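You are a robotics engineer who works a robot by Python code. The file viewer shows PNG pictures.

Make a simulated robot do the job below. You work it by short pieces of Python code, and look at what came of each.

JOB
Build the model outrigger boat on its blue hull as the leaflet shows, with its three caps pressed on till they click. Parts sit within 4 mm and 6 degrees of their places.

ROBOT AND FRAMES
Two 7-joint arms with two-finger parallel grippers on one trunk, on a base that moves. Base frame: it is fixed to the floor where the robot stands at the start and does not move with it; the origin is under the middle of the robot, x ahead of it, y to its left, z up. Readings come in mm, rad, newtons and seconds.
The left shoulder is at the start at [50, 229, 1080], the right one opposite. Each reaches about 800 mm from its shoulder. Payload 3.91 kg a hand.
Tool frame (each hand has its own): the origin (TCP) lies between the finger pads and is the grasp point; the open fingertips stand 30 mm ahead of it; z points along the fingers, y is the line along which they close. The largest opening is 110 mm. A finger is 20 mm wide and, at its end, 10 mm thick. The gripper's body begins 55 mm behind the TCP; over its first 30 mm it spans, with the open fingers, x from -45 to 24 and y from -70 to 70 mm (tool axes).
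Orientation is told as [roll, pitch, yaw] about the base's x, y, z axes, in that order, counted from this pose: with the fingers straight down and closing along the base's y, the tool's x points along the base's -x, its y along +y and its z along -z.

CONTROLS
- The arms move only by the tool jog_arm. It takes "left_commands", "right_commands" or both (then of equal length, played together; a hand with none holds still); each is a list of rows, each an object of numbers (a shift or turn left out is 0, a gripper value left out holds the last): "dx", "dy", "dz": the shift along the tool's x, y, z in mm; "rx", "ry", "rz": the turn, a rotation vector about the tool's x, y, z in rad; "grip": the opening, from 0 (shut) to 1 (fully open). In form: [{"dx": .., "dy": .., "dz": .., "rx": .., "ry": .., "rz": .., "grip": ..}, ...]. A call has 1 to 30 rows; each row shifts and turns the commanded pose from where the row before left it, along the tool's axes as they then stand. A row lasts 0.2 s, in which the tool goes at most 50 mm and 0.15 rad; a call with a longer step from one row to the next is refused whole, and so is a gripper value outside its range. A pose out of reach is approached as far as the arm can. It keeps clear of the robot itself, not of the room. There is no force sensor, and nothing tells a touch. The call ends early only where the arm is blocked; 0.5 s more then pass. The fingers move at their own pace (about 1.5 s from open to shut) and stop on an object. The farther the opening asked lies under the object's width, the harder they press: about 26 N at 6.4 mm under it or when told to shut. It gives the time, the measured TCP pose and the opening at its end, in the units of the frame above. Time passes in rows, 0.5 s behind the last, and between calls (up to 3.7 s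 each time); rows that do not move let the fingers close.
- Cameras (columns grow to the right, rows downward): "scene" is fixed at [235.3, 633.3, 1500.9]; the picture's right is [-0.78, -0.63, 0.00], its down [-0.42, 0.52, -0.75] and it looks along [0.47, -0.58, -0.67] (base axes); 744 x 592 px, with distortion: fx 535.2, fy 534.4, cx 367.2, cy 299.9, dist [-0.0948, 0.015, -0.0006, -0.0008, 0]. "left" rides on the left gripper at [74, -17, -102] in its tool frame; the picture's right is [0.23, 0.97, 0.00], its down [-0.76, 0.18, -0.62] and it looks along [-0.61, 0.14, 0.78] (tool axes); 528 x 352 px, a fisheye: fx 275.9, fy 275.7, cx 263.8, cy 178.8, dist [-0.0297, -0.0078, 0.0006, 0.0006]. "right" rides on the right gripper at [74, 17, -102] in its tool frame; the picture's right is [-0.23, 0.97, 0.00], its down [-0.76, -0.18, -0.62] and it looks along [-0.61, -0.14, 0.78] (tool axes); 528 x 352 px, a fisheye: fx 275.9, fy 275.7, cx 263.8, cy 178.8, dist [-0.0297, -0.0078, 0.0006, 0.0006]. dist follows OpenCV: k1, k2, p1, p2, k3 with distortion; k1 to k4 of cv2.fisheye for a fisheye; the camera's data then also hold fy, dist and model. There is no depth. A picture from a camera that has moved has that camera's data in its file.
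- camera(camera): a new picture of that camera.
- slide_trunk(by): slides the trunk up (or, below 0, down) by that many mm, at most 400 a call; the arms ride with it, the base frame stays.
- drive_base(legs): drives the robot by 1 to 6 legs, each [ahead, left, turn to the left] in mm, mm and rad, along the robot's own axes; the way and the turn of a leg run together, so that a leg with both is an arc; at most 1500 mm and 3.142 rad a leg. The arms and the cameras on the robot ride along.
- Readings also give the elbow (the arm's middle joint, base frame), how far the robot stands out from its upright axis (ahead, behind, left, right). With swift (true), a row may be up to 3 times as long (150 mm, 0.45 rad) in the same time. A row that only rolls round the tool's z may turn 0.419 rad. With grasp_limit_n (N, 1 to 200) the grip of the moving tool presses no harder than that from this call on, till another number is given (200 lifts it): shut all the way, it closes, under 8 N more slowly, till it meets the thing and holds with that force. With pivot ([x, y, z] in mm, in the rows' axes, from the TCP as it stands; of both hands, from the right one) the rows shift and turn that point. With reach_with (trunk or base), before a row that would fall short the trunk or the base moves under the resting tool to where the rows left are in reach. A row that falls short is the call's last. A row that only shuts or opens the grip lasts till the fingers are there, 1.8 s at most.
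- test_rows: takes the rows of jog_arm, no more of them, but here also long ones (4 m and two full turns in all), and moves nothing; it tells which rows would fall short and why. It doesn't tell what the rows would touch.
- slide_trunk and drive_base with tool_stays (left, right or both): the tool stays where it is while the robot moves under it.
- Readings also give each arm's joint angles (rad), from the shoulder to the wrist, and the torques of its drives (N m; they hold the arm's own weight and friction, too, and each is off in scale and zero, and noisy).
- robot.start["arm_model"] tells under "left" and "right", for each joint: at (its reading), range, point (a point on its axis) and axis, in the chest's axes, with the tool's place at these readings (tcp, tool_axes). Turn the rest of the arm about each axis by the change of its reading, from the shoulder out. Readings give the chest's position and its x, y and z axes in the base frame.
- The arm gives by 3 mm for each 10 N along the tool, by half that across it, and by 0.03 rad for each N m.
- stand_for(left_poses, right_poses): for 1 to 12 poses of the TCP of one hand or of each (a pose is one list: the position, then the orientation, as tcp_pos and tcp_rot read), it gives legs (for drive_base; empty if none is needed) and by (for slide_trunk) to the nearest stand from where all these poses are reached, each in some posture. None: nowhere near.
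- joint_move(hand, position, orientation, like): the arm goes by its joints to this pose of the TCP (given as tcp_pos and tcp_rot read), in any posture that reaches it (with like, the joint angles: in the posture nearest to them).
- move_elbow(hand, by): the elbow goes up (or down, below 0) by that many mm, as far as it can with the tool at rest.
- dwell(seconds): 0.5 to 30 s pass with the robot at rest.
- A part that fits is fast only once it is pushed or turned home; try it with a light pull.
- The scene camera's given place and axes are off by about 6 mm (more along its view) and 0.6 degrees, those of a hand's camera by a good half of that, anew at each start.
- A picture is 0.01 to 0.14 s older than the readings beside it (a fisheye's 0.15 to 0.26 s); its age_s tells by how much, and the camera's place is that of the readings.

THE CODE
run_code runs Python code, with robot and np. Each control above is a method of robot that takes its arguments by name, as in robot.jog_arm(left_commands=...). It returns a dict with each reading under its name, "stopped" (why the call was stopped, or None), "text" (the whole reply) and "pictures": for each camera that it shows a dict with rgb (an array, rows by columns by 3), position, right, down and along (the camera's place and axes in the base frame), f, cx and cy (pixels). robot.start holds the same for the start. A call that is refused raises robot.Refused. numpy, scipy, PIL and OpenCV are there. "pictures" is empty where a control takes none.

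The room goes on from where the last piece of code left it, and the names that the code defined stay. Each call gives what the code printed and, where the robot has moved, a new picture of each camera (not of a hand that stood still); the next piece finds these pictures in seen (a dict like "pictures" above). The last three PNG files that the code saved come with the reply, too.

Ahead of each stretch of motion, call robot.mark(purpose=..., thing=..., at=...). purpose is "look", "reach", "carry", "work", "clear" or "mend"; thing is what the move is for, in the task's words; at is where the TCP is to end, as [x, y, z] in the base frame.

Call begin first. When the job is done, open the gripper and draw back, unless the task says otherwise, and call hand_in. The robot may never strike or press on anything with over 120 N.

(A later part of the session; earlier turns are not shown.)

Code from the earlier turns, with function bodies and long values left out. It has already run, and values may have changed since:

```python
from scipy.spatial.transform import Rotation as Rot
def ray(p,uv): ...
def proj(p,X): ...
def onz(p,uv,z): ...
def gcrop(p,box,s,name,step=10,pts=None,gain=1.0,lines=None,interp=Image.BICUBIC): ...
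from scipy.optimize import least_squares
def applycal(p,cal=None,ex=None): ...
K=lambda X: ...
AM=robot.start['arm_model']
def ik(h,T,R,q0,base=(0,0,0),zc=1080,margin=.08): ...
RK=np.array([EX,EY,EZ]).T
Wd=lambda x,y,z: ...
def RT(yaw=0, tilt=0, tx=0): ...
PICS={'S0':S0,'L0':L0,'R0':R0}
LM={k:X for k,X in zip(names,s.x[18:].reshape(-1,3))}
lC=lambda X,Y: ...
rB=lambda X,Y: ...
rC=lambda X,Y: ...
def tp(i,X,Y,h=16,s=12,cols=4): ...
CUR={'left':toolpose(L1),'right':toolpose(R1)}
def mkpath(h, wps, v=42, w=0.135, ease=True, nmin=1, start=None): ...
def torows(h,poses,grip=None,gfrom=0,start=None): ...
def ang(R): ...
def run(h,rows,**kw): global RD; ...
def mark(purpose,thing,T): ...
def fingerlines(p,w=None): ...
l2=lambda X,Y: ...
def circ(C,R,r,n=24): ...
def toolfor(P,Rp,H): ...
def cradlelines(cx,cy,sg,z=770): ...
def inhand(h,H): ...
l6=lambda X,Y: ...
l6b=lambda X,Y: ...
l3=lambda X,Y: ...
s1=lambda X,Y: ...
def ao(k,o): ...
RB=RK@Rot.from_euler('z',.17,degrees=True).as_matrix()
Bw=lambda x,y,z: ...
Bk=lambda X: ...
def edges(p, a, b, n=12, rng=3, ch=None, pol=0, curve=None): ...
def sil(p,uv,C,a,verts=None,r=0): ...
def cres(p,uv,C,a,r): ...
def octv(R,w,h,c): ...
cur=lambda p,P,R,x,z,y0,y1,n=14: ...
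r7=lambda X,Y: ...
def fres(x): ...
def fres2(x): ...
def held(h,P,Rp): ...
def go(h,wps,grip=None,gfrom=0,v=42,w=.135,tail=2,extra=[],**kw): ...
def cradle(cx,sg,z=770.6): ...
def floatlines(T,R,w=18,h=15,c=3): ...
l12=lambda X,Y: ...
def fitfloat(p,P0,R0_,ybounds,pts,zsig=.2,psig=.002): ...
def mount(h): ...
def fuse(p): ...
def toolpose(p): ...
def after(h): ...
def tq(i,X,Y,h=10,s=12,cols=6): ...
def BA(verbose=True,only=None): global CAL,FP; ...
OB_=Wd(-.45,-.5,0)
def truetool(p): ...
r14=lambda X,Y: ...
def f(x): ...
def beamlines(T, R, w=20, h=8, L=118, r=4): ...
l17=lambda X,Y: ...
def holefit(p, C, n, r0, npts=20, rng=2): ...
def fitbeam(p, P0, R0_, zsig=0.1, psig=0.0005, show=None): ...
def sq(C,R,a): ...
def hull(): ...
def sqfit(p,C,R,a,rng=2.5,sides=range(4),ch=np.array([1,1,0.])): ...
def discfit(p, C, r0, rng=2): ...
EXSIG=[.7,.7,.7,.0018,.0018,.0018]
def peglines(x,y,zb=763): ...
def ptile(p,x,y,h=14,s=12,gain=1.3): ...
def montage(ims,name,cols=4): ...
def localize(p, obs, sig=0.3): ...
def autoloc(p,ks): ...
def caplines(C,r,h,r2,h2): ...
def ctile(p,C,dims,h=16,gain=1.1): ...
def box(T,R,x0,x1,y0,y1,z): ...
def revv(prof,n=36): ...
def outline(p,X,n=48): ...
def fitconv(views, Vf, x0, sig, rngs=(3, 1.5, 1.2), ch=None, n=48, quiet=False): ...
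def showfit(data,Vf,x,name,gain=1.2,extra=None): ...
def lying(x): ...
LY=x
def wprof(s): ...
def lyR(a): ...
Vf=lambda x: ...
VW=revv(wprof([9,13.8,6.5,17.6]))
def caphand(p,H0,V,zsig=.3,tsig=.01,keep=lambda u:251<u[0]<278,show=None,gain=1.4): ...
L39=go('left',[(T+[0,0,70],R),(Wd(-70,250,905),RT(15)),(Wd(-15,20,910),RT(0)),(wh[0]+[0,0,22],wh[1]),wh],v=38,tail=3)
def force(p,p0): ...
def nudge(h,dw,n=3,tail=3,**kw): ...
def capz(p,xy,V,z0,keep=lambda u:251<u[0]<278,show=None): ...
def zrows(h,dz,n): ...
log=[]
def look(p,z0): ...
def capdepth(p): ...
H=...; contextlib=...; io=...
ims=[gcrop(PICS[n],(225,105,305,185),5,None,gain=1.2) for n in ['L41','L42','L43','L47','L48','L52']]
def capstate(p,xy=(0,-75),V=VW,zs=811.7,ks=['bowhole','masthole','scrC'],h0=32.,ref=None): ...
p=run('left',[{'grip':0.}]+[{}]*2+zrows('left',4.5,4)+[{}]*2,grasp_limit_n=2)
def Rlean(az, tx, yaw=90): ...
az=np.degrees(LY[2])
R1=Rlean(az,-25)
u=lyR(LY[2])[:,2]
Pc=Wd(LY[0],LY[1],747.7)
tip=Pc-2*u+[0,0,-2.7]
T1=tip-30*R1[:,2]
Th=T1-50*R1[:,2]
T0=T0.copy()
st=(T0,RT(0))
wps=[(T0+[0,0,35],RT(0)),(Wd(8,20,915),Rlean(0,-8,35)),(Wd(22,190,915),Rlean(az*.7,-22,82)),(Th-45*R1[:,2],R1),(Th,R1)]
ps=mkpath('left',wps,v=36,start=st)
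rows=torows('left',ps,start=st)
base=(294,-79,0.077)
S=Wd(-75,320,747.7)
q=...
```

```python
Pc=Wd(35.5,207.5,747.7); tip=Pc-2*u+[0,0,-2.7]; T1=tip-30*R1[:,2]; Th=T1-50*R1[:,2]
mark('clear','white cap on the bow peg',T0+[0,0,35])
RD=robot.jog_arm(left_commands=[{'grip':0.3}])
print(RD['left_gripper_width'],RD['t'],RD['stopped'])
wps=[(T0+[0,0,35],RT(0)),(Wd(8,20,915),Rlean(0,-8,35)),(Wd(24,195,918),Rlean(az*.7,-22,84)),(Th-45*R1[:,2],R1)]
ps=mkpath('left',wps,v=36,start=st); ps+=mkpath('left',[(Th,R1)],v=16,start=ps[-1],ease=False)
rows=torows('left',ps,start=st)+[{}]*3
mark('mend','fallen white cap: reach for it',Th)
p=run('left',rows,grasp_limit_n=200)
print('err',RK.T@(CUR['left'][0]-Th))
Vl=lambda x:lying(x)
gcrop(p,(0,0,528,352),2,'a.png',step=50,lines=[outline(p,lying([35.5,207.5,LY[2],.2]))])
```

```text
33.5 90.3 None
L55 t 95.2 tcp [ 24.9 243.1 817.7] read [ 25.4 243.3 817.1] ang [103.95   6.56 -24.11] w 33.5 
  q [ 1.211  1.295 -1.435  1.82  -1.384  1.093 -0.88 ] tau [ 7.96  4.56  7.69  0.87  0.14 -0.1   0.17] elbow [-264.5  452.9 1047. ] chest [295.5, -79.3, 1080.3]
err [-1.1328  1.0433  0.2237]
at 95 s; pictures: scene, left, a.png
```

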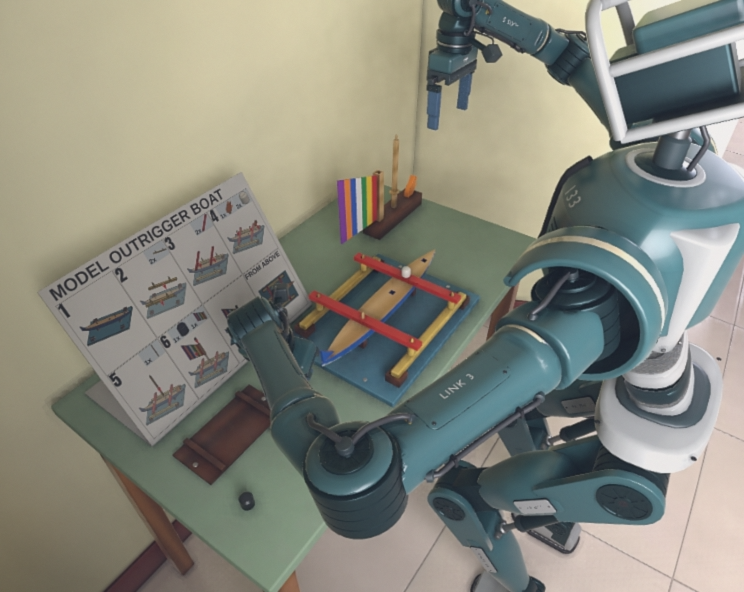

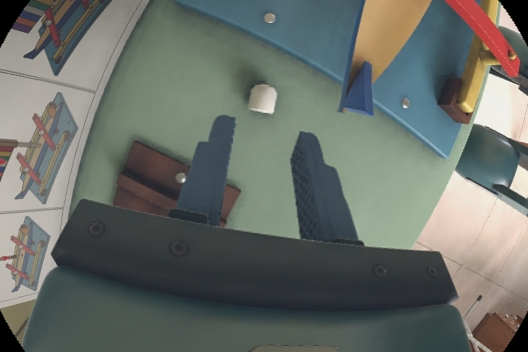

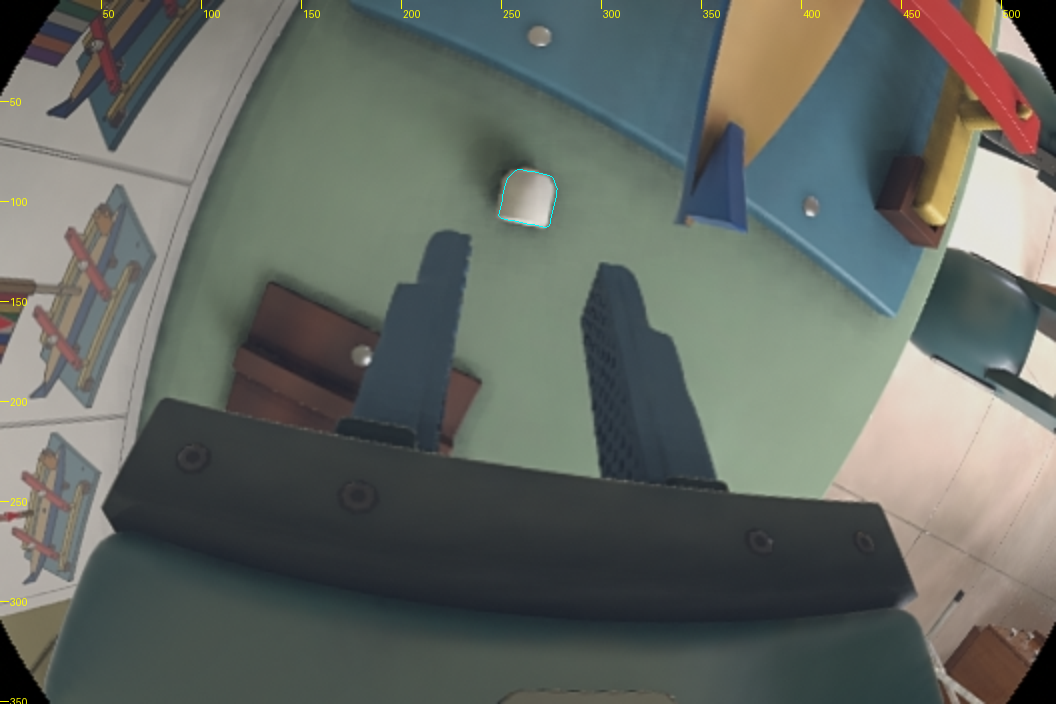

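```python
print({k:(K(LM[k]),proj(p,LM[k]).round(0)) for k in ['scrA','scrB','scrC','scrD']})
ks=[k for k in ['scrA','scrB','scrC','scrD'] if K(LM[k])[1]>0]
T,R=autoloc(p,ks); print(K(T),ang(R))
x,data=fitconv([(p,None)],lying,[35.5,207.5,LY[2],.2],[3,3,.1,.3]); print(x,np.degrees(x[2])); showfit(data,lying,x,'a.png',1.2)
LY2=x
```

```text
{'scrA': (array([-61.3, 154.2, 753.9]), array([405., 103.])), 'scrB': (array([ 59.3, 154.1, 753.9]), array([270.,  17.])), 'scrC': (array([  59.9, -155.8,  754. ]), array([ 384., -136.])), 'scrD': (array([ -60.3, -155.9,  753.9]), array([462., -81.]))}
localize [-0.09 -0.2  -0.08] [ 0.01 -0.02  0.06] res [-0.2  0.1  0.1 -0.2]
localize [-0.09 -0.2  -0.08] [ 0.01 -0.02  0.06] res [-0.2  0.1  0.1 -0.2]
[ 24.9 242.9 817.6] [103.8855   6.5515 -24.1256]
fit [0.996 0.311 0.015 0.043] mean res px 0.25
[ 36.4962 207.8109   0.2828   0.243 ] 16.203745378128705
at 95 s; pictures: a.png
```

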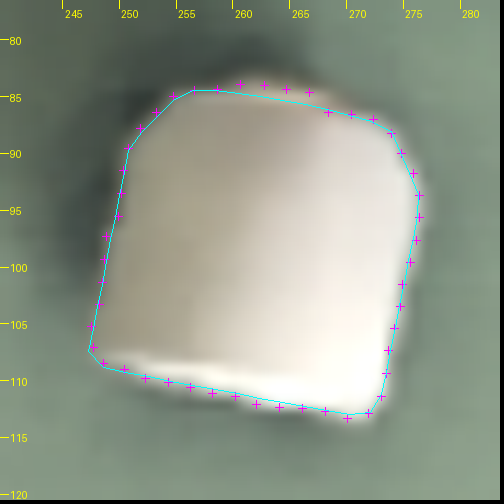

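```python
az=16.2; R1=Rlean(az,-25); u=lyR(np.radians(az))[:,2]
Pc=Wd(36.5,207.8,747.75); tip=Pc-2*u+[0,0,-2.7]; T1=tip-30*R1[:,2]
mark('mend','fallen white cap: grasp it',T1)
p=go('left',[(T1,R1)],v=13,tail=3)
T,R=autoloc(p,['scrA']); print(K(T),K(T1),K(T+30*R[:,2]))
x,data=fitconv([(p,None)],lying,LY2,[3,3,.1,.3]); print(x,np.degrees(x[2]))
print('cap in tool',R.T@(Wd(x[0],x[1],747.5+x[3])-T))
gcrop(p,(160,60,380,240),4,'a.png',step=20,lines=[outline(p,lying(x))])
```

```text
L56 t 96.8 tcp [ 31.8 221.4 771.9] read [ 31.6 221.9 771.8] ang [105.09   6.54 -24.29] w 33.5 
  q [ 1.134  1.206 -1.47   1.766 -1.447  0.99  -0.845] tau [ 7.91  5.07  7.64  1.72  0.1  -0.14  0.14] elbow [-240.4  443.8 1026.4] chest [295.5, -79.3, 1080.3]
  err [-0.56 -0.52 -0.37] [-0.21  0.35  0.21]
localize [ 0.42  0.72 -0.54] [-0.02 -0.05  0.01] res [-0.1  0. ]
localize [ 0.45  0.78 -0.57] [-0.02 -0.06  0.01] res [-0.1  0. ]
[ 32.4 222.3 771.3] [ 32.4 221.9 772.2] [ 35.8 210.  744.1]
fit [-0.11   0.026  0.012  0.846] mean res px 0.26
[ 36.3859 207.8369   0.2952   1.0888] 16.914669647881023
cap in tool [ 3.9333  0.0918 26.9158]
at 97 s; pictures: scene, left, a.png
```

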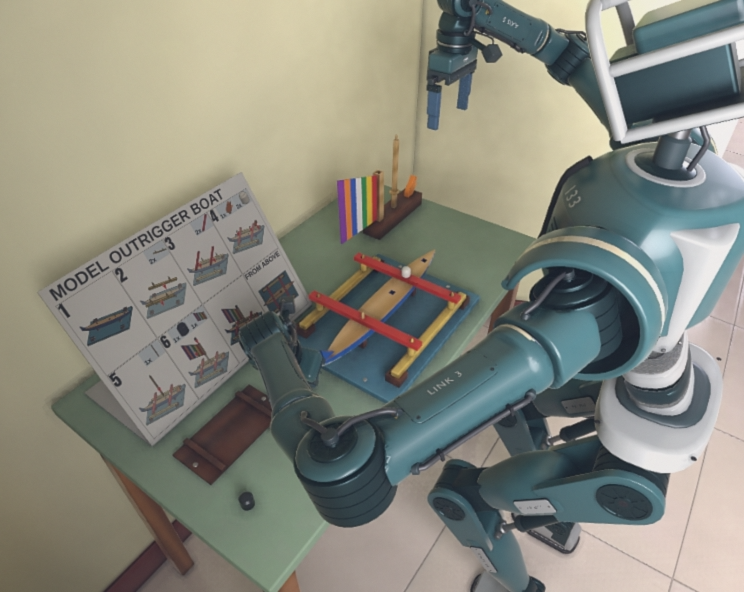

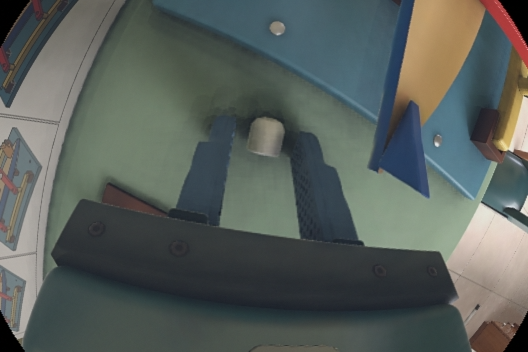

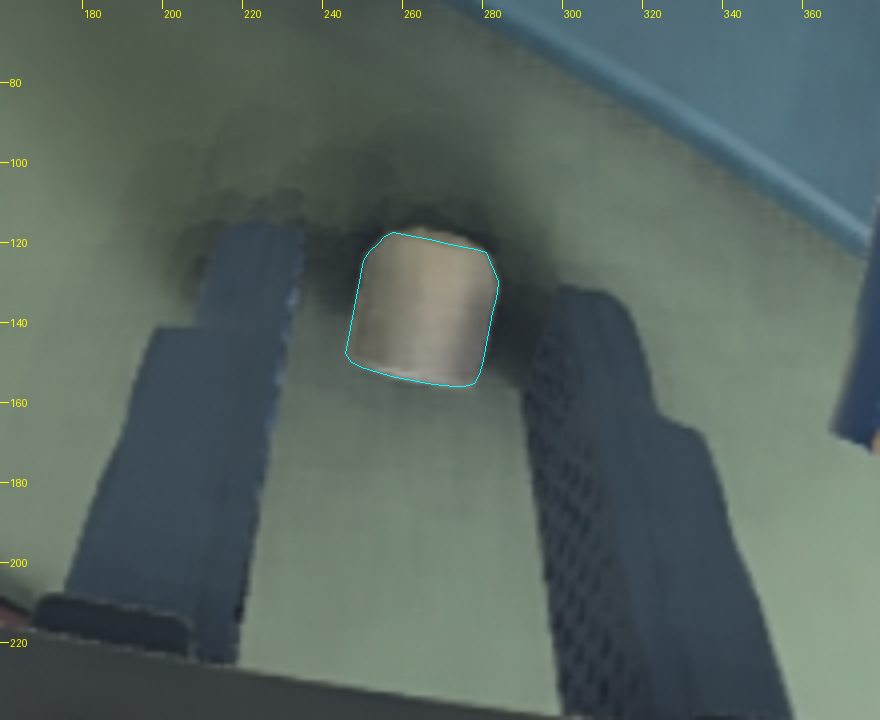

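```python
RD=robot.jog_arm(left_commands=[{'grip':0.},{}],grasp_limit_n=200); print(RD['left_gripper_width'])
T,R=CUR['left']; 
Hc=held('left',Wd(36.4,207.8,747.9)-R[:,1]*0.1,lyR(np.radians(16.2)))
Hc=(Hc[0],R1.T@lyR(np.radians(16.2)))
print(Hc[0])
S=Wd(-75,322,747.6)
wps=[toolfor(Wd(33,221,766),lyR(np.radians(15)),Hc),toolfor(Wd(4,256,780),lyR(np.radians(10)),Hc),toolfor(Wd(-55,309,775),lyR(np.radians(2)),Hc),toolfor(S+[0,0,12],lyR(0),Hc)]
ps=mkpath('left',wps,v=28); ps+=mkpath('left',[toolfor(S+[0,0,4],lyR(0),Hc)],v=5,start=ps[-1],ease=False)
mark('mend','fallen white cap: carry it to free table space',toolfor(S,lyR(0),Hc)[0])
if RD['left_gripper_width']>15:
    p=run('left',torows('left',ps)+[{}]*3)
    print('cap',K(inhand('left',Hc)[0]), 'tip',K(CUR['left'][0]+30*CUR['left'][1][:,2]))
    P,Q=inhand('left',Hc)
    gcrop(p,(0,0,528,352),2,'a.png',step=50,lines=[outline(p,P+(VW-[0,0,9])@Q.T)],pts=proj(p,LM['scrA']))
```

```text
16.5
[ 3.6771 -0.0154 27.5563]
L57 t 100.5 tcp [-75.6 336.3 777. ] read [-74.9 336.  777. ] ang [ 90.23  -0.11 -24.68] w 16.5 
  q [ 1.031  1.583 -1.464  1.829 -1.208  1.08  -1.51 ] tau [4.93 8.36 6.86 0.96 0.16 0.16 0.14] elbow [-341.3  472.4 1070.7] chest [295.5, -79.3, 1080.3]
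cap [-75.7 321.4 753.5] tip [-75.7 323.8 749.7]
at 101 s; pictures: scene, left, a.png
```

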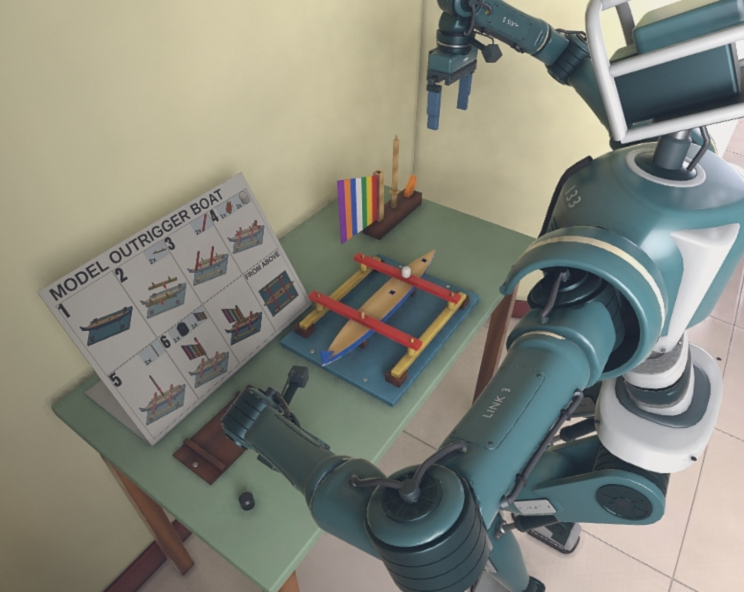

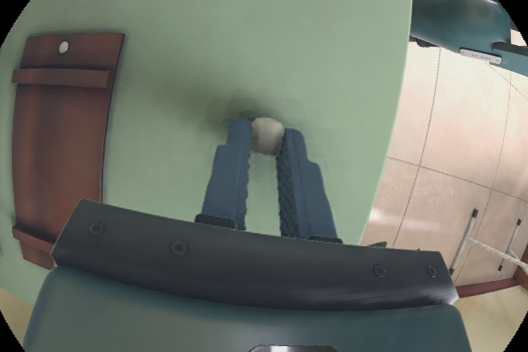

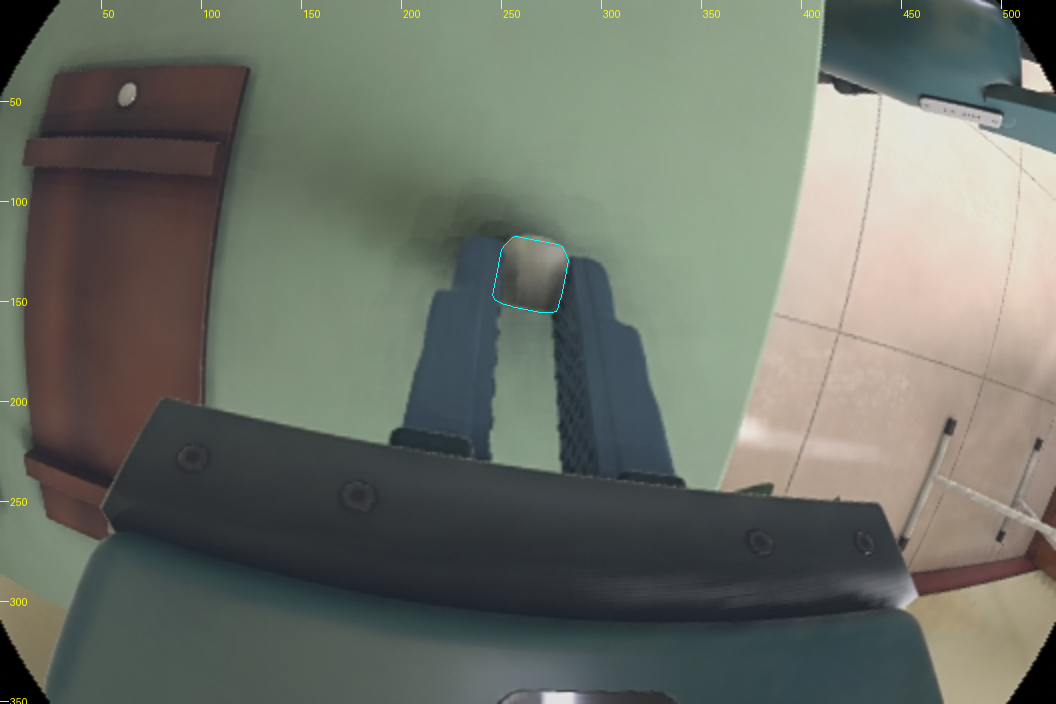

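```python
T,R=CUR['left']; P,Q=inhand('left',Hc); dz=747.5-P[2]
mark('mend','fallen white cap: set it down to take it anew',T+[0,0,dz])
RD=robot.jog_arm(left_commands=zrows('left',dz,2)+[{}]+[{'grip':0.3}])
S=P+[0,0,dz]; st=(T+[0,0,dz],R)
def tipose(tx,dy,dz,x0=0): Rr=RT(90,0,tx); return (S+RK@[x0,dy,dz]-30*Rr[:,2],Rr)
wps=[tipose(-15,2,3),tipose(0,1.5,5),tipose(15,1,6),tipose(30,0.5,6),tipose(45,0.7,4)]
ps=mkpath('left',wps,v=30,w=.11,start=st); rows=torows('left',ps,start=st)+[{}]*3
print(len(rows),robot.test_rows(left_commands=rows)['text'])
mark('mend','fallen white cap: take it from its top side',wps[-1][0])
p=run('left',rows)
T,R=CUR['left']; print('tip',K(T+30*R[:,2]),'S',K(S))
gcrop(p,(0,0,528,352),2,'a.png',step=50,lines=[outline(p,S+(VW-[0,0,9])@Q.T)])
```

```text
16 every row is in reach
L58 t 104.9 tcp [-75.7 300.9 772.8] read [-76.4 300.7 771.4] ang [90.01  0.59 44.85] w 33.3 
  q [ 1.087  1.058 -1.651  2.128 -2.384  1.997 -0.449] tau [ 7.24  4.51  5.72  2.58 -0.2   0.73  0.08] elbow [-210.8  419.2 1004.4] chest [295.3, -79.9, 1080.9]
tip [-75.4 322.  751.5] S [-75.7 321.4 747.5]
at 105 s; pictures: scene, left, a.png
```

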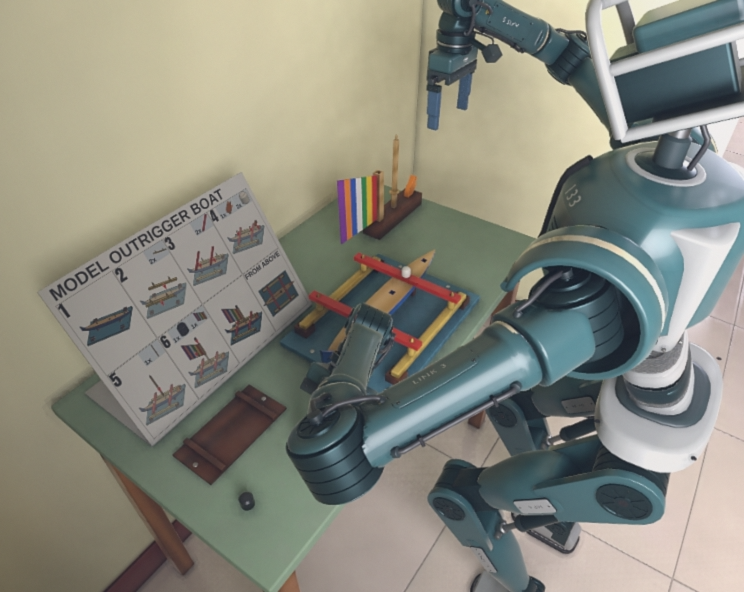

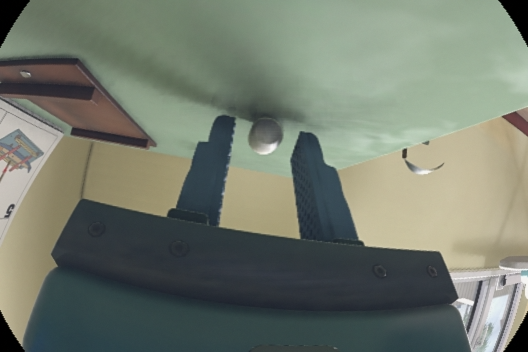

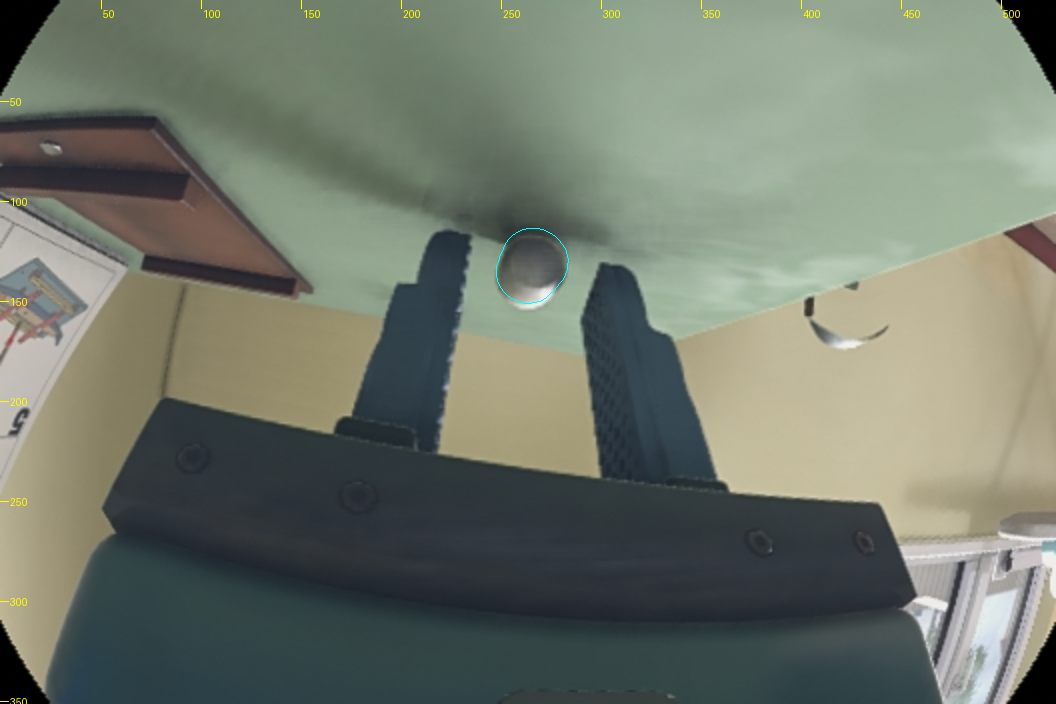

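```python
x,data=fitconv([(p,None)],lying,[-75.7,321.4,0,0],[3,1,.03,2]); print(x); showfit(data,lying,x,'a.png',1.5)
Pc=Wd(x[0],x[1],747.5+x[3]); T,R=CUR['left']; print('tip-cap',RK.T@(T+30*R[:,2]-Pc))
print(K(p['posr']),K(p['pos0']),ang(p['R']),ang(p['Rf']))
```

```text
fit [-0.234  2.25   0.02   1.062] mean res px 0.34
[-75.9344 323.6501   0.0197   1.0621]
tip-cap [ 0.5131 -1.6342  2.9249]
[-58.6 175.7 793.8] [-59.2 175.6 792.5] [89.9863  0.5292 44.8052] [90.0077  0.5854 44.8478]
at 105 s; pictures: a.png
```

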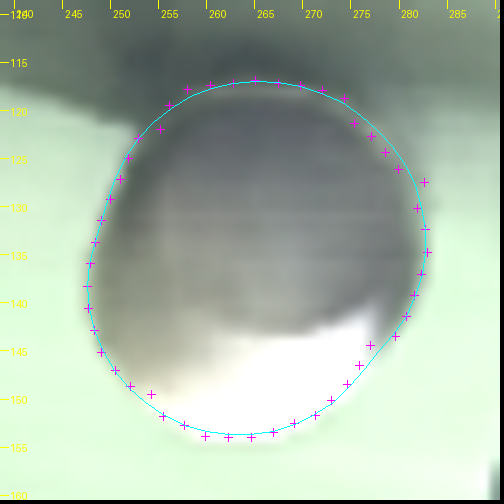

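```python
mark('mend','fallen white cap: grasp it from its top side',T+RK@[-.4,.9,-2.6])
d=R.T@(RK@np.array([-.4,.9,-2.6]))
p=run('left',[dict(dx=float(d[0]),dy=float(d[1]),dz=float(d[2])),{},{'grip':0.},{}])
T,R=CUR['left']
keep=lambda u:253<u[0]<277
x,data=fitconv([(p,keep)],lying,[K(T+30*R[:,2])[0],322.4,0,1.2],[1,1,.01,2],n=80); print(x); showfit(data,lying,x,'a.png',1.5)
Pc=Wd(x[0],x[1],747.5+x[3]); print('tip-cap',RK.T@(T+30*R[:,2]-Pc))
gcrop(p,(200,80,330,210),6,'b.png',gain=1.4)
```

```text
L59 t 106.4 tcp [-76.5 302.1 769.8] read [-76.3 302.  770.1] ang [89.99  0.63 44.69] w 16.7 
  q [ 1.124  1.061 -1.7    2.128 -2.372  1.976 -0.433] tau [ 6.99  3.62  5.44  2.11 -0.28  0.88  0.17] elbow [-208.4  419.6 1007.9] chest [295.5, -78.9, 1079.9]
fit [-0.143  0.617  0.002 -0.109] mean res px 0.25
[-76.3428 323.0173   0.0017   1.0907]
tip-cap [ 0.1454  0.1924 -0.0857]
at 106 s; pictures: scene, left, a.png, b.png
```

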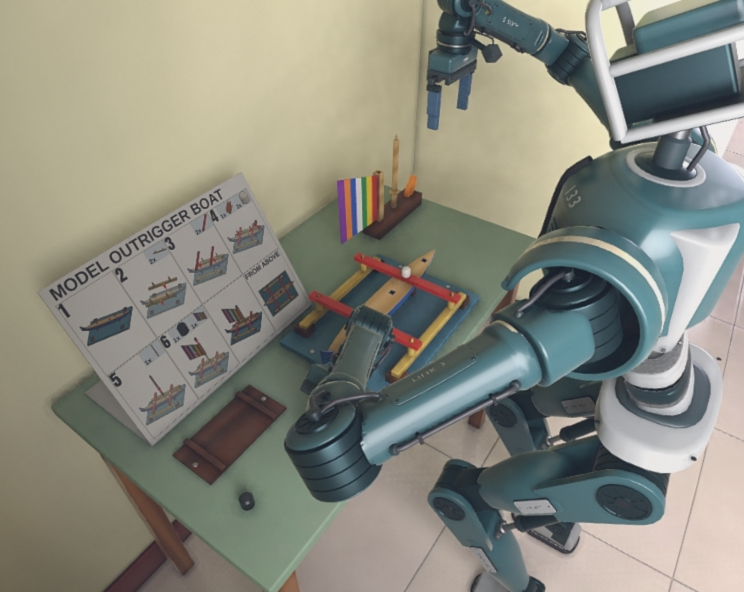

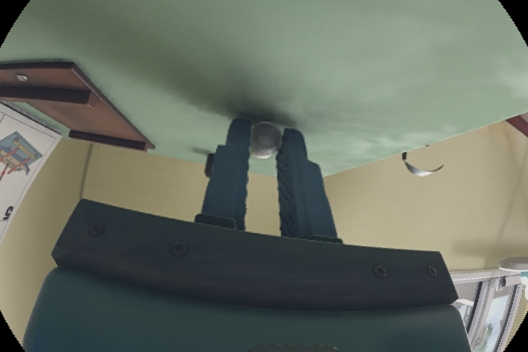

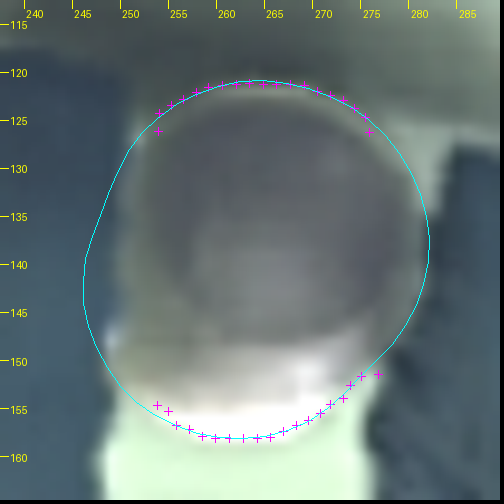

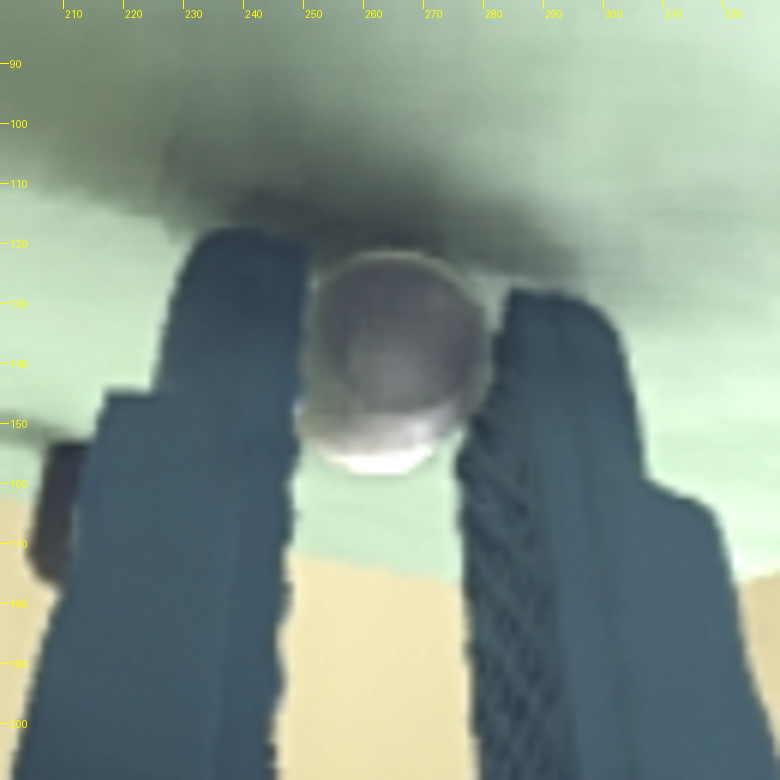

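```python
Q=lyR(0); Pb=Pc-9*Q[:,2]; Hc2=held('left',Pb,Q); 
Hc2=(Hc2[0]*[1,0,1],RT(90,0,44.75).T@Q); print(Hc2[0])
def cp(x,y,z,tx): Rr=RT(90,0,tx); return (Wd(x,y,z)-Rr@Hc2[0],Rr)
Rup=RB@Rot.from_euler('z',0).as_matrix()
fin=toolfor(Bw(0,75,837),Rup,Hc2); print(ang(fin[1]),K(fin[0]))
wps=[cp(-76,328,780,39),cp(-70,283,850,12),cp(-35,175,882,-20),cp(-4,86,864,-43)]
ps=mkpath('left',wps+[fin],v=32,w=.12); 
rows=torows('left',ps[:-2]); ps2=mkpath('left',[fin],v=12,start=ps[-3],ease=False); rows+=torows('left',ps2,start=ps[-3])+[{}]*3
print(len(rows),robot.test_rows(left_commands=rows)['text'])
mark('carry','white cap: to the stern peg',fin[0])
p=run('left',rows)
T,R=CUR['left']; print('cap',Bk(inhand('left',Hc2)[0]))
P,Q=inhand('left',Hc2)
gcrop(p,(0,0,528,352),2,'a.png',step=50,lines=[outline(p,P+VW@Q.T)],pts=proj(p,[LM[k] for k in ['masthole','bowhole','scrA','scrB','scrC','scrD']]))
```

```text
[-6.3217  0.     36.1313]
[ 90.1197   0.1207 -45.2499] [ -0.7  95.7 866.9]
20 every row is in reach
L60 t 110.5 tcp [  1.2  96.4 865. ] read [  1.6  95.6 864.9] ang [ 90.5    0.29 -44.82] w 16.7 
  q [ 1.162  1.136 -1.332  1.955 -1.155  0.984 -0.965] tau [ 7.59  3.34  7.34  1.9   0.25 -0.16  0.14] elbow [-219.2  430.6 1022.2] chest [296.7, -78.5, 1077.6]
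cap [  2.03  75.92 834.91]
at 111 s; pictures: scene, left, a.png
```

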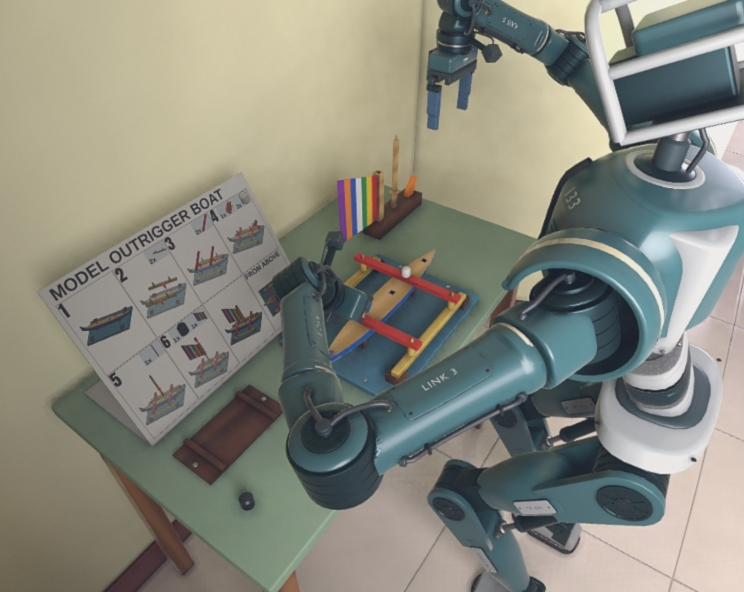

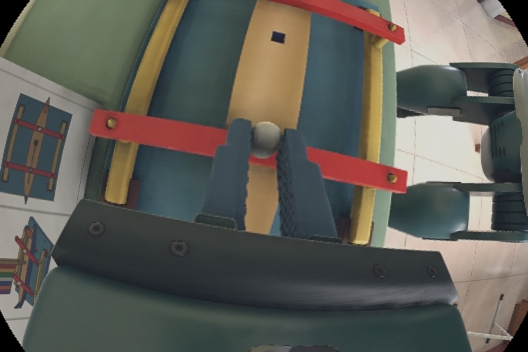

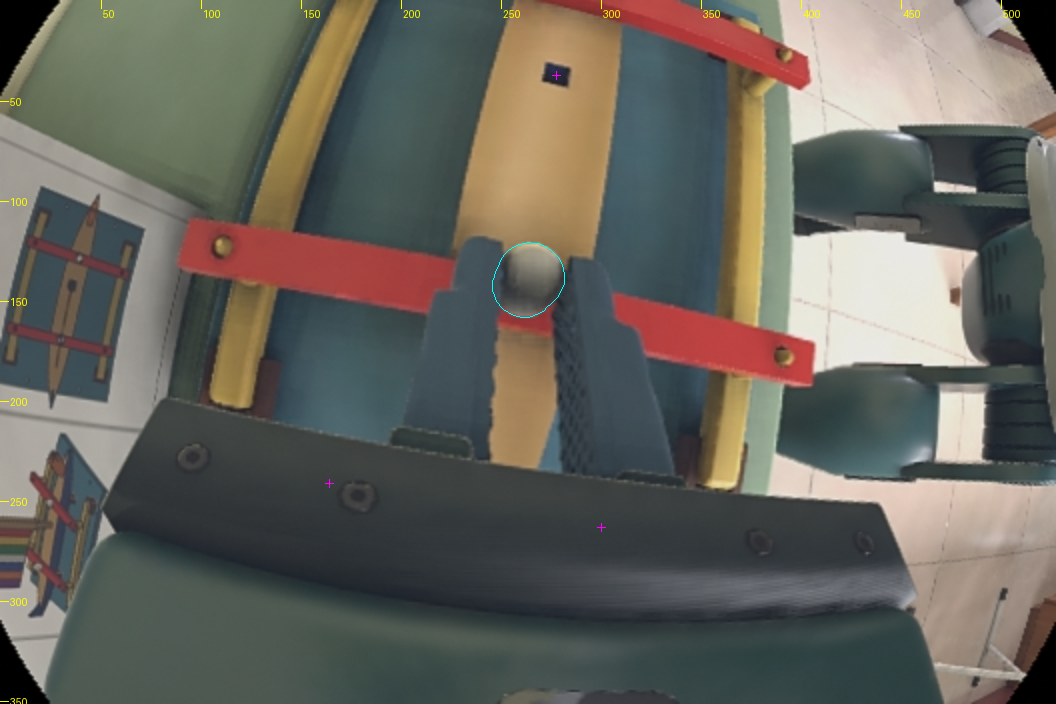

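```python
def beamobs(p,yb=75,xs=((-95,-40),(40,95))):
    out=[]
    for x0,x1 in xs:
        for sy in(-9,9):
            c=proj(p,[Bw(x,yb+sy,810.8) for x in np.linspace(x0,x1,12)]); e=edges(p,0,0,curve=c,rng=3,ch=np.array([1,-1,-.5]))
            out.append(np.median(Bk(onz(p,e,810.8))[:,1]) if np.ndim(Bk(onz(p,e,810.8)))>1 else 0)
    ends=[]
    for sx in(-118,118):
        c=proj(p,[Bw(sx,yb+y,810.8) for y in np.linspace(-5,5,6)]); e=edges(p,0,0,curve=c,rng=4,ch=np.array([1,-1,-.5])); ends.append(np.median(Bk(onz(p,e,810.8))[:,0]))
    return np.round(out,2),np.round(ends,2)
def deckobs(p,ys=((-15,0),(10,30),(35,55))):
    out=[]
    for y0,y1 in ys:
        r=[]
        for sx in(-1,1):
            c=proj(p,[Bw(sx*25,y,801.05) for y in np.linspace(y0,y1,8)]); e=edges(p,0,0,curve=c,rng=5,ch=np.array([1,0,0.])); r.append(np.median(Bk(onz(p,e,801.05))[:,0]))
        out.append(r)
    return np.round(out,2)
print(beamobs(p),deckobs(p))
T,R=autoloc(p,['masthole']); print(Bk(T),ang(R))
print(beamobs(p),deckobs(p),deckobs(p).mean(1))
H=caphand(p,Hc2,VW,zsig=.7,show='a.png',keep=lambda u:253<u[0]<276); print(H[0],Hc2[0]); print('cap',Bk(inhand('left',H)[0]))
gcrop(p,(70,90,430,210),3,'b.png',step=20,lines=[proj(p,circ(Bw(x,75,810.8),RB,3.5)) for x in(-105,0,105)]+[proj(p,[Bw(x,75+s,810.8) for x in np.linspace(-118,118,30)]) for s in(-9,9)])
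```

```text
Traceback (most recent call last):
  File "code89", line 19, in <module>
    print(beamobs(p),deckobs(p))
          ~~~~~~~^^^
  File "code89", line 6, in beamobs
    out.append(np.median(Bk(onz(p,e,810.8))[:,1]) if np.ndim(Bk(onz(p,e,810.8)))>1 else 0)
                                                             ~~^^^^^^^^^^^^^^^^
  File "code30", line 5, in <lambda>
    Bk=lambda X:np.round(RB.T@(X-OB_),2)
                         ~~~~^^~~~~~~
ValueError: matmul: Input operand 1 has a mismatch in its core dimension 0, with gufunc signature (n?,k),(k,m?)->(n?,m?) (size 12 is different from 3)
at 111 s; pictures: none, as the robot has not moved
```

```python
Bk=lambda X:np.round((np.array(X)-OB_)@RB,2)
print(beamobs(p),deckobs(p))
T,R=autoloc(p,['masthole']); print(Bk(T),ang(R))
print(beamobs(p),deckobs(p),deckobs(p).mean(1))
H=caphand(p,Hc2,VW,zsig=.7,show='a.png',keep=lambda u:253<u[0]<276); print(H[0],Hc2[0]); print('cap',Bk(inhand('left',H)[0]))
gcrop(p,(70,90,430,210),3,'b.png',step=20,lines=[proj(p,circ(Bw(x,75,810.8),RB,3.5)) for x in(-105,0,105)]+[proj(p,[Bw(x,75+s,810.8) for x in np.linspace(-118,118,30)]) for s in(-9,9)])
```

```text
(array([65.15, 84.5 , 65.57, 84.84]), array([-121.02,  121.53])) [[-25.88  26.32]
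 [-25.78  26.23]
 [-25.46  25.74]]
localize [-0.13  0.08 -0.05] [-0.01  0.01  0.  ] res [0. 0.]
localize [-0.13  0.08 -0.05] [-0.01  0.01  0.  ] res [0. 0.]
[  1.81  97.   864.95] [ 90.4962   0.2788 -44.8121]
(array([65.28, 84.64, 65.7 , 84.94]), array([-121.16,  121.51])) [[-26.04  26.14]
 [-25.95  26.06]
 [-25.62  25.56]] [ 0.05   0.055 -0.03 ]
fit [-0.152  0.062  0.147 -0.   ] mean res px 0.2
[-6.4733  0.0623 36.2786] [-6.3217  0.     36.1313]
cap [  1.81  76.03 834.65]
at 111 s; pictures: a.png, b.png
```

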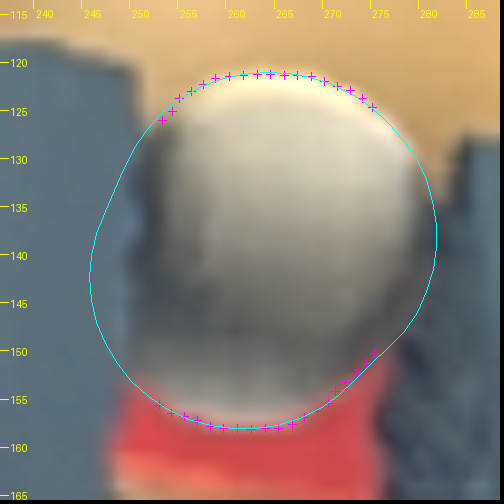

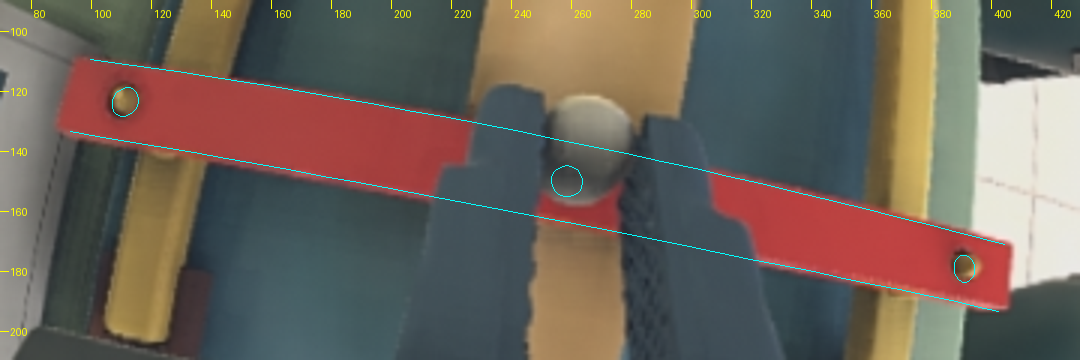

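```python
Hc2=H
mark('carry','white cap: onto the stern peg',toolfor(Bw(0,75,812),RB,Hc2)[0])
p=nudge('left',RB@np.array([-1.7,-0.9,-7.]),n=3,tail=3)
T,R=autoloc(p,['masthole']); print(beamobs(p),deckobs(p).mean(1)); print('cap',Bk(inhand('left',Hc2)[0]))
FREE=p
```

```text
L61 t 111.8 tcp [ -1.   94.3 858.7] read [ -0.9  94.5 858.5] ang [ 90.51   0.29 -44.86] w 16.7 
  q [ 1.147  1.134 -1.339  1.958 -1.166  0.969 -0.97 ] tau [ 7.61  3.47  7.6   1.5   0.27 -0.24  0.13] elbow [-223.6  433.1 1018.3] chest [296.7, -78.5, 1077.6]
localize [ 0.11  0.79 -0.49] [-0.06 -0.02 -0.01] res [-0.   0.1]
localize [ 0.11  0.79 -0.49] [-0.06 -0.02 -0.01] res [-0.   0.1]
(array([65.28, 84.68, 65.85, 85.26]), array([-121.5 ,  121.52])) [0.01  0.085 0.   ]
cap [ -0.15  74.76 827.84]
at 112 s; pictures: scene, left
```

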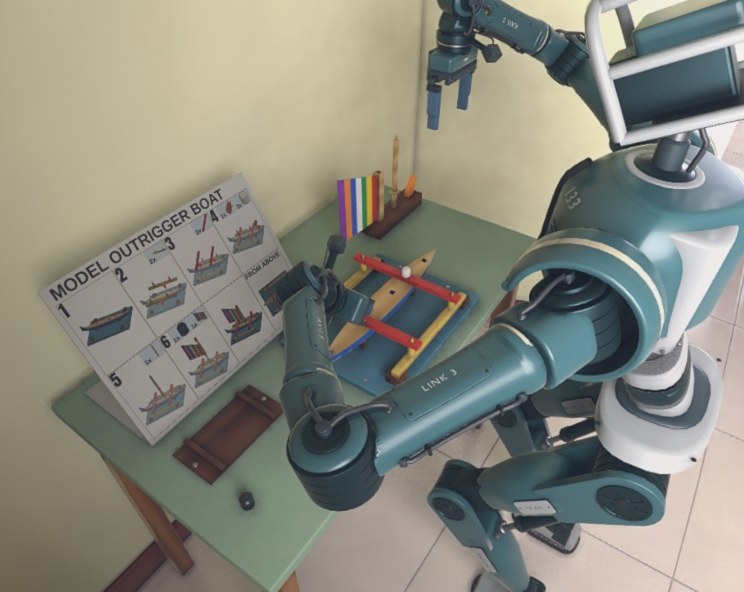

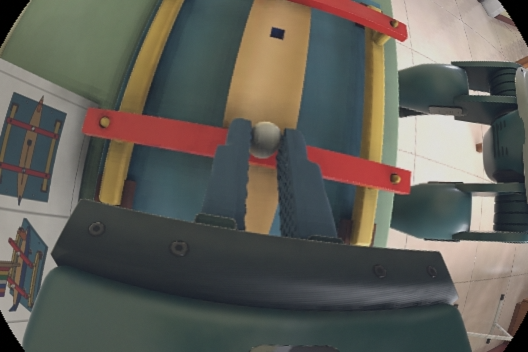

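```python
def edgeloc(p,lines,pts=(),show=None):
    # lines: list of (A,B world end points, colour weights, range); localise the camera on straight edges and points
    for itn in range(2):
        E=[]
        for A,B,ch,rng in lines:
            n=8; c=proj(p,np.linspace(A,B,n)); E.append(edges(p,0,0,curve=c,rng=rng if itn==0 else 1.5,ch=np.array(ch,float)))
        O=[(LM[k],proj(p,sqfit(p,LM[k],RB,10.7)[0])) for k in pts]
        def f(e):
            q=applycal(p,None,e); r=[]
            for (A,B,_,_),uv in zip(lines,E):
                n=np.cross(A-q['position'],B-q['position']); n/=np.linalg.norm(n); r.append(ray(q,uv)@n*276/.3/2)
            for X,uv in O: r.append((proj(q,X)-uv)/.2)
            return np.r_[np.concatenate(r),e/EXSIG]
        s=least_squares(f,np.zeros(6),x_scale=[1,1,1,.002,.002,.002],loss='soft_l1'); applycal(p,None,s.x); p['ex']=s.x
    print('edgeloc',(RK.T@p['R0']@s.x[:3]).round(2),np.degrees(s.x[3:]).round(2),'res px',(np.abs(s.fun[:-6]).mean()*.6).round(2))
    CUR[p['cam']]=truetool(p); return CUR[p['cam']]
RED=(1,-1,-.5)
SB=[(Bw(x0,75.1+.004*x0+s,810.8),Bw(x1,75.1+.004*x1+s,810.8),RED,3) for x0,x1 in((-95,-40),(40,95)) for s in(-9.7,9.7)]+[(Bw(s*121.4+.1,70,810.8),Bw(s*121.4+.1,80,810.8),RED,4) for s in(-1,1)]+[(Bw(s*26.05,-15,801.05),Bw(s*26,28,801.05),(1,0,0),3) for s in(-1,1)]
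for n in('L60','L61'):
    T,R=edgeloc(PICS[n],SB,['masthole']); print(n,'cap',Bk(inhand('left',Hc2)[0]))
c0=Bk(inhand('left',Hc2)[0])
mark('work','white cap: press it on the stern peg',toolfor(Bw(0,75,811.5),RB,Hc2)[0])
p=nudge('left',RB@np.array([0.1,0.25,811.0-c0[2]]),n=6,tail=3); zc=811.0
def st2(p):
    T,R=edgeloc(p,SB,['masthole'])
    with contextlib.redirect_stdout(io.StringIO()): H=caphand(p,Hc2,VW,zsig=.7,keep=lambda u:253<u[0]<276)
    print('cap (no slip)',Bk(inhand('left',Hc2)[0]),'slip',(H[0]-Hc2[0]).round(2),'F',force(p,FREE)[0],'zc',zc)
st2(p)
```

```text
edgeloc [-0.07  0.   -0.74] [ 0.02  0.14 -0.11] res px 0.26
L60 cap [  1.57  75.81 834.03]
edgeloc [ 0.15  0.57 -1.64] [-0.01  0.1  -0.04] res px 0.28
L61 cap [ -0.4   74.34 826.78]
L62 t 113.7 tcp [  0.1  95.  842.7] read [  0.9  95.1 843.1] ang [ 90.47   0.33 -44.83] w 16.7 
  q [ 1.117  1.126 -1.349  1.939 -1.178  0.946 -0.998] tau [ 7.89  4.37  7.21  1.69  0.21 -0.2   0.17] elbow [-221.6  429.5 1014.7] chest [296.6, -78.5, 1077.6]
edgeloc [-0.06  0.11 -0.96] [ 0.01  0.2  -0.01] res px 0.23
cap (no slip) [  0.23  74.53 811.58] slip [ 0.15  0.13 -0.2 ] F [ 0.  -0.3  0.2] zc 811.0
at 114 s; pictures: scene, left
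```

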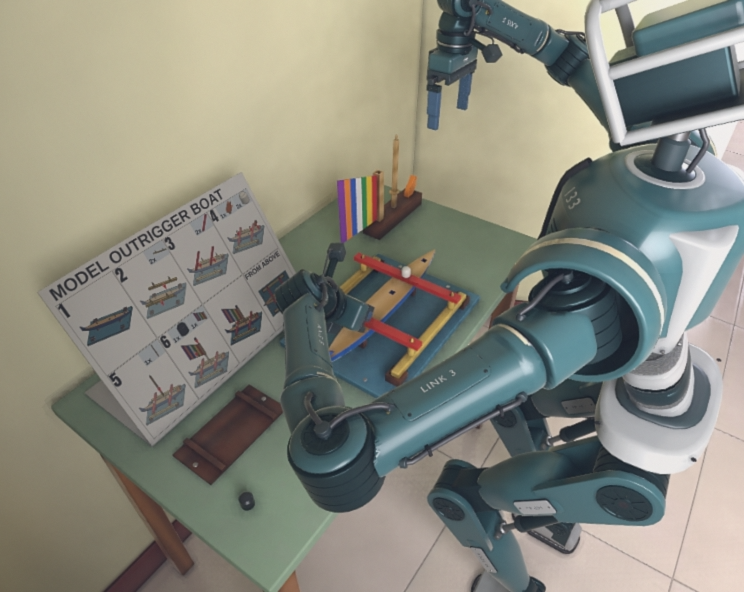

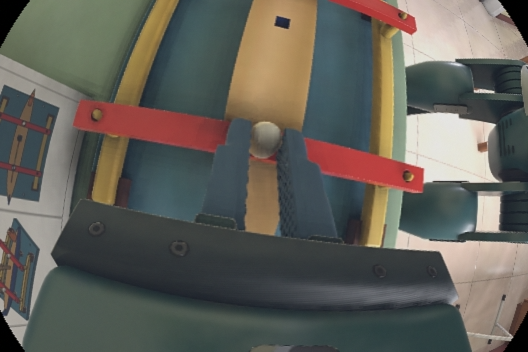

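```python
p=run('left',zrows('left',-2.6,2)+[{}]*2); zc-=2.6; st2(p)
p=run('left',zrows('left',-3.6,2)+[{}]*2); zc-=3.6; st2(p)
montage([gcrop(PICS[n],(225,105,305,185),5,None,gain=1.2) for n in ['L62','L63','L64']],'a.png',cols=3)
```

```text
L63 t 114.6 tcp [ -0.1  95.3 842. ] read [  0.8  95.2 842.7] ang [ 90.3    0.36 -45.31] w 16.7 
  q [ 1.11   1.127 -1.346  1.937 -1.169  0.941 -1.012] tau [ 5.95  4.59  4.96  0.55 -0.19 -0.02  0.07] elbow [-221.5  430.2 1013. ] chest [296.2, -78.5, 1077.6]
edgeloc [ 0.28 -0.1  -0.62] [-0.05  0.24 -0.08] res px 0.23
cap (no slip) [  0.3   74.53 811.36] slip [ 0.16  0.13 -0.21] F [-0.6  1.5  5.8] zc 808.4
L64 t 115.5 tcp [ -0.7  95.3 841.7] read [  0.1  96.  842.3] ang [ 90.23   0.33 -45.41] w 16.7 
  q [ 1.105  1.127 -1.346  1.936 -1.168  0.939 -1.019] tau [ 5.33  3.34  3.99 -0.68 -0.62  0.02  0.12] elbow [-221.5  430.2 1013. ] chest [294.8, -78.8, 1078.1]
edgeloc [ 0.18  0.07 -1.3 ] [ 0.01  0.13 -0.06] res px 0.27
cap (no slip) [ -0.09  74.47 810.4 ] slip [ 0.08  0.17 -0.11] F [-1.8  1.7  9.1] zc 804.8
at 116 s; pictures: scene, a.png
```

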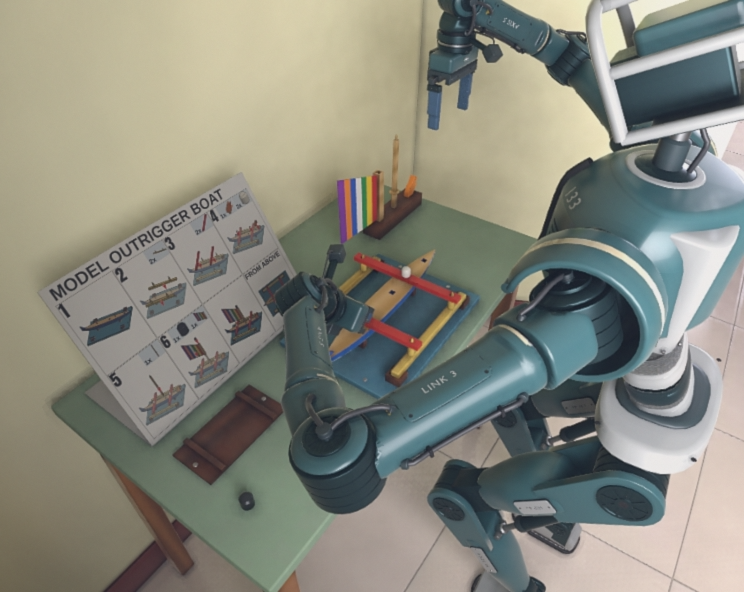

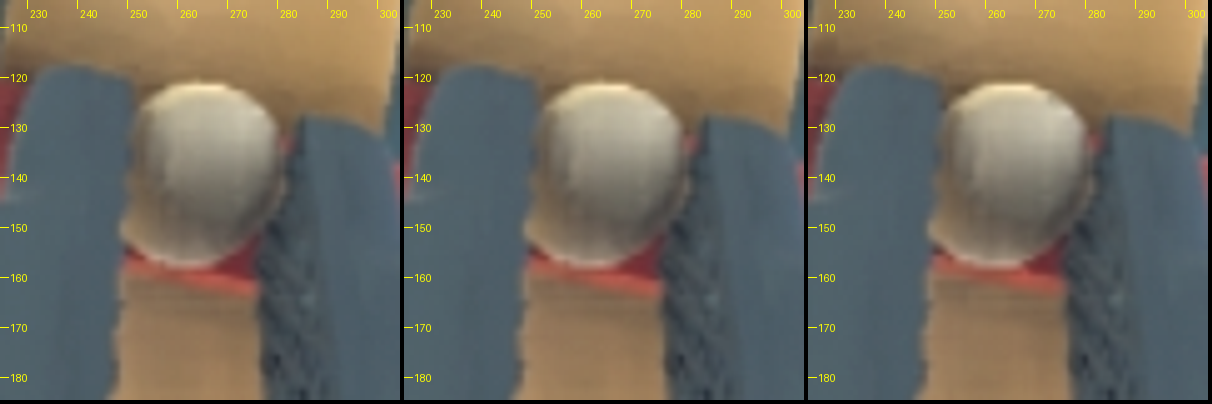

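```python
p=run('left',zrows('left',-3.0,2)+[{}]*2); zc-=3.0; st2(p)
```

```text
L65 t 116.4 tcp [ -0.3  96.1 841.3] read [  0.   96.  842.1] ang [ 90.12   0.5  -45.68] w 16.7 
  q [ 1.101  1.129 -1.342  1.934 -1.162  0.935 -1.028] tau [ 3.26  4.37  1.46 -1.25 -1.04  0.5   0.08] elbow [-223.2  430.2 1014.2] chest [294.5, -78.9, 1078.1]
edgeloc [-0.   -0.63 -1.05] [ 0.02  0.24 -0.02] res px 0.27
cap (no slip) [ -0.05  74.4  810.37] slip [ 0.21  0.12 -0.53] F [-1.2  2.3 14.5] zc 801.8
at 116 s; pictures: scene
```

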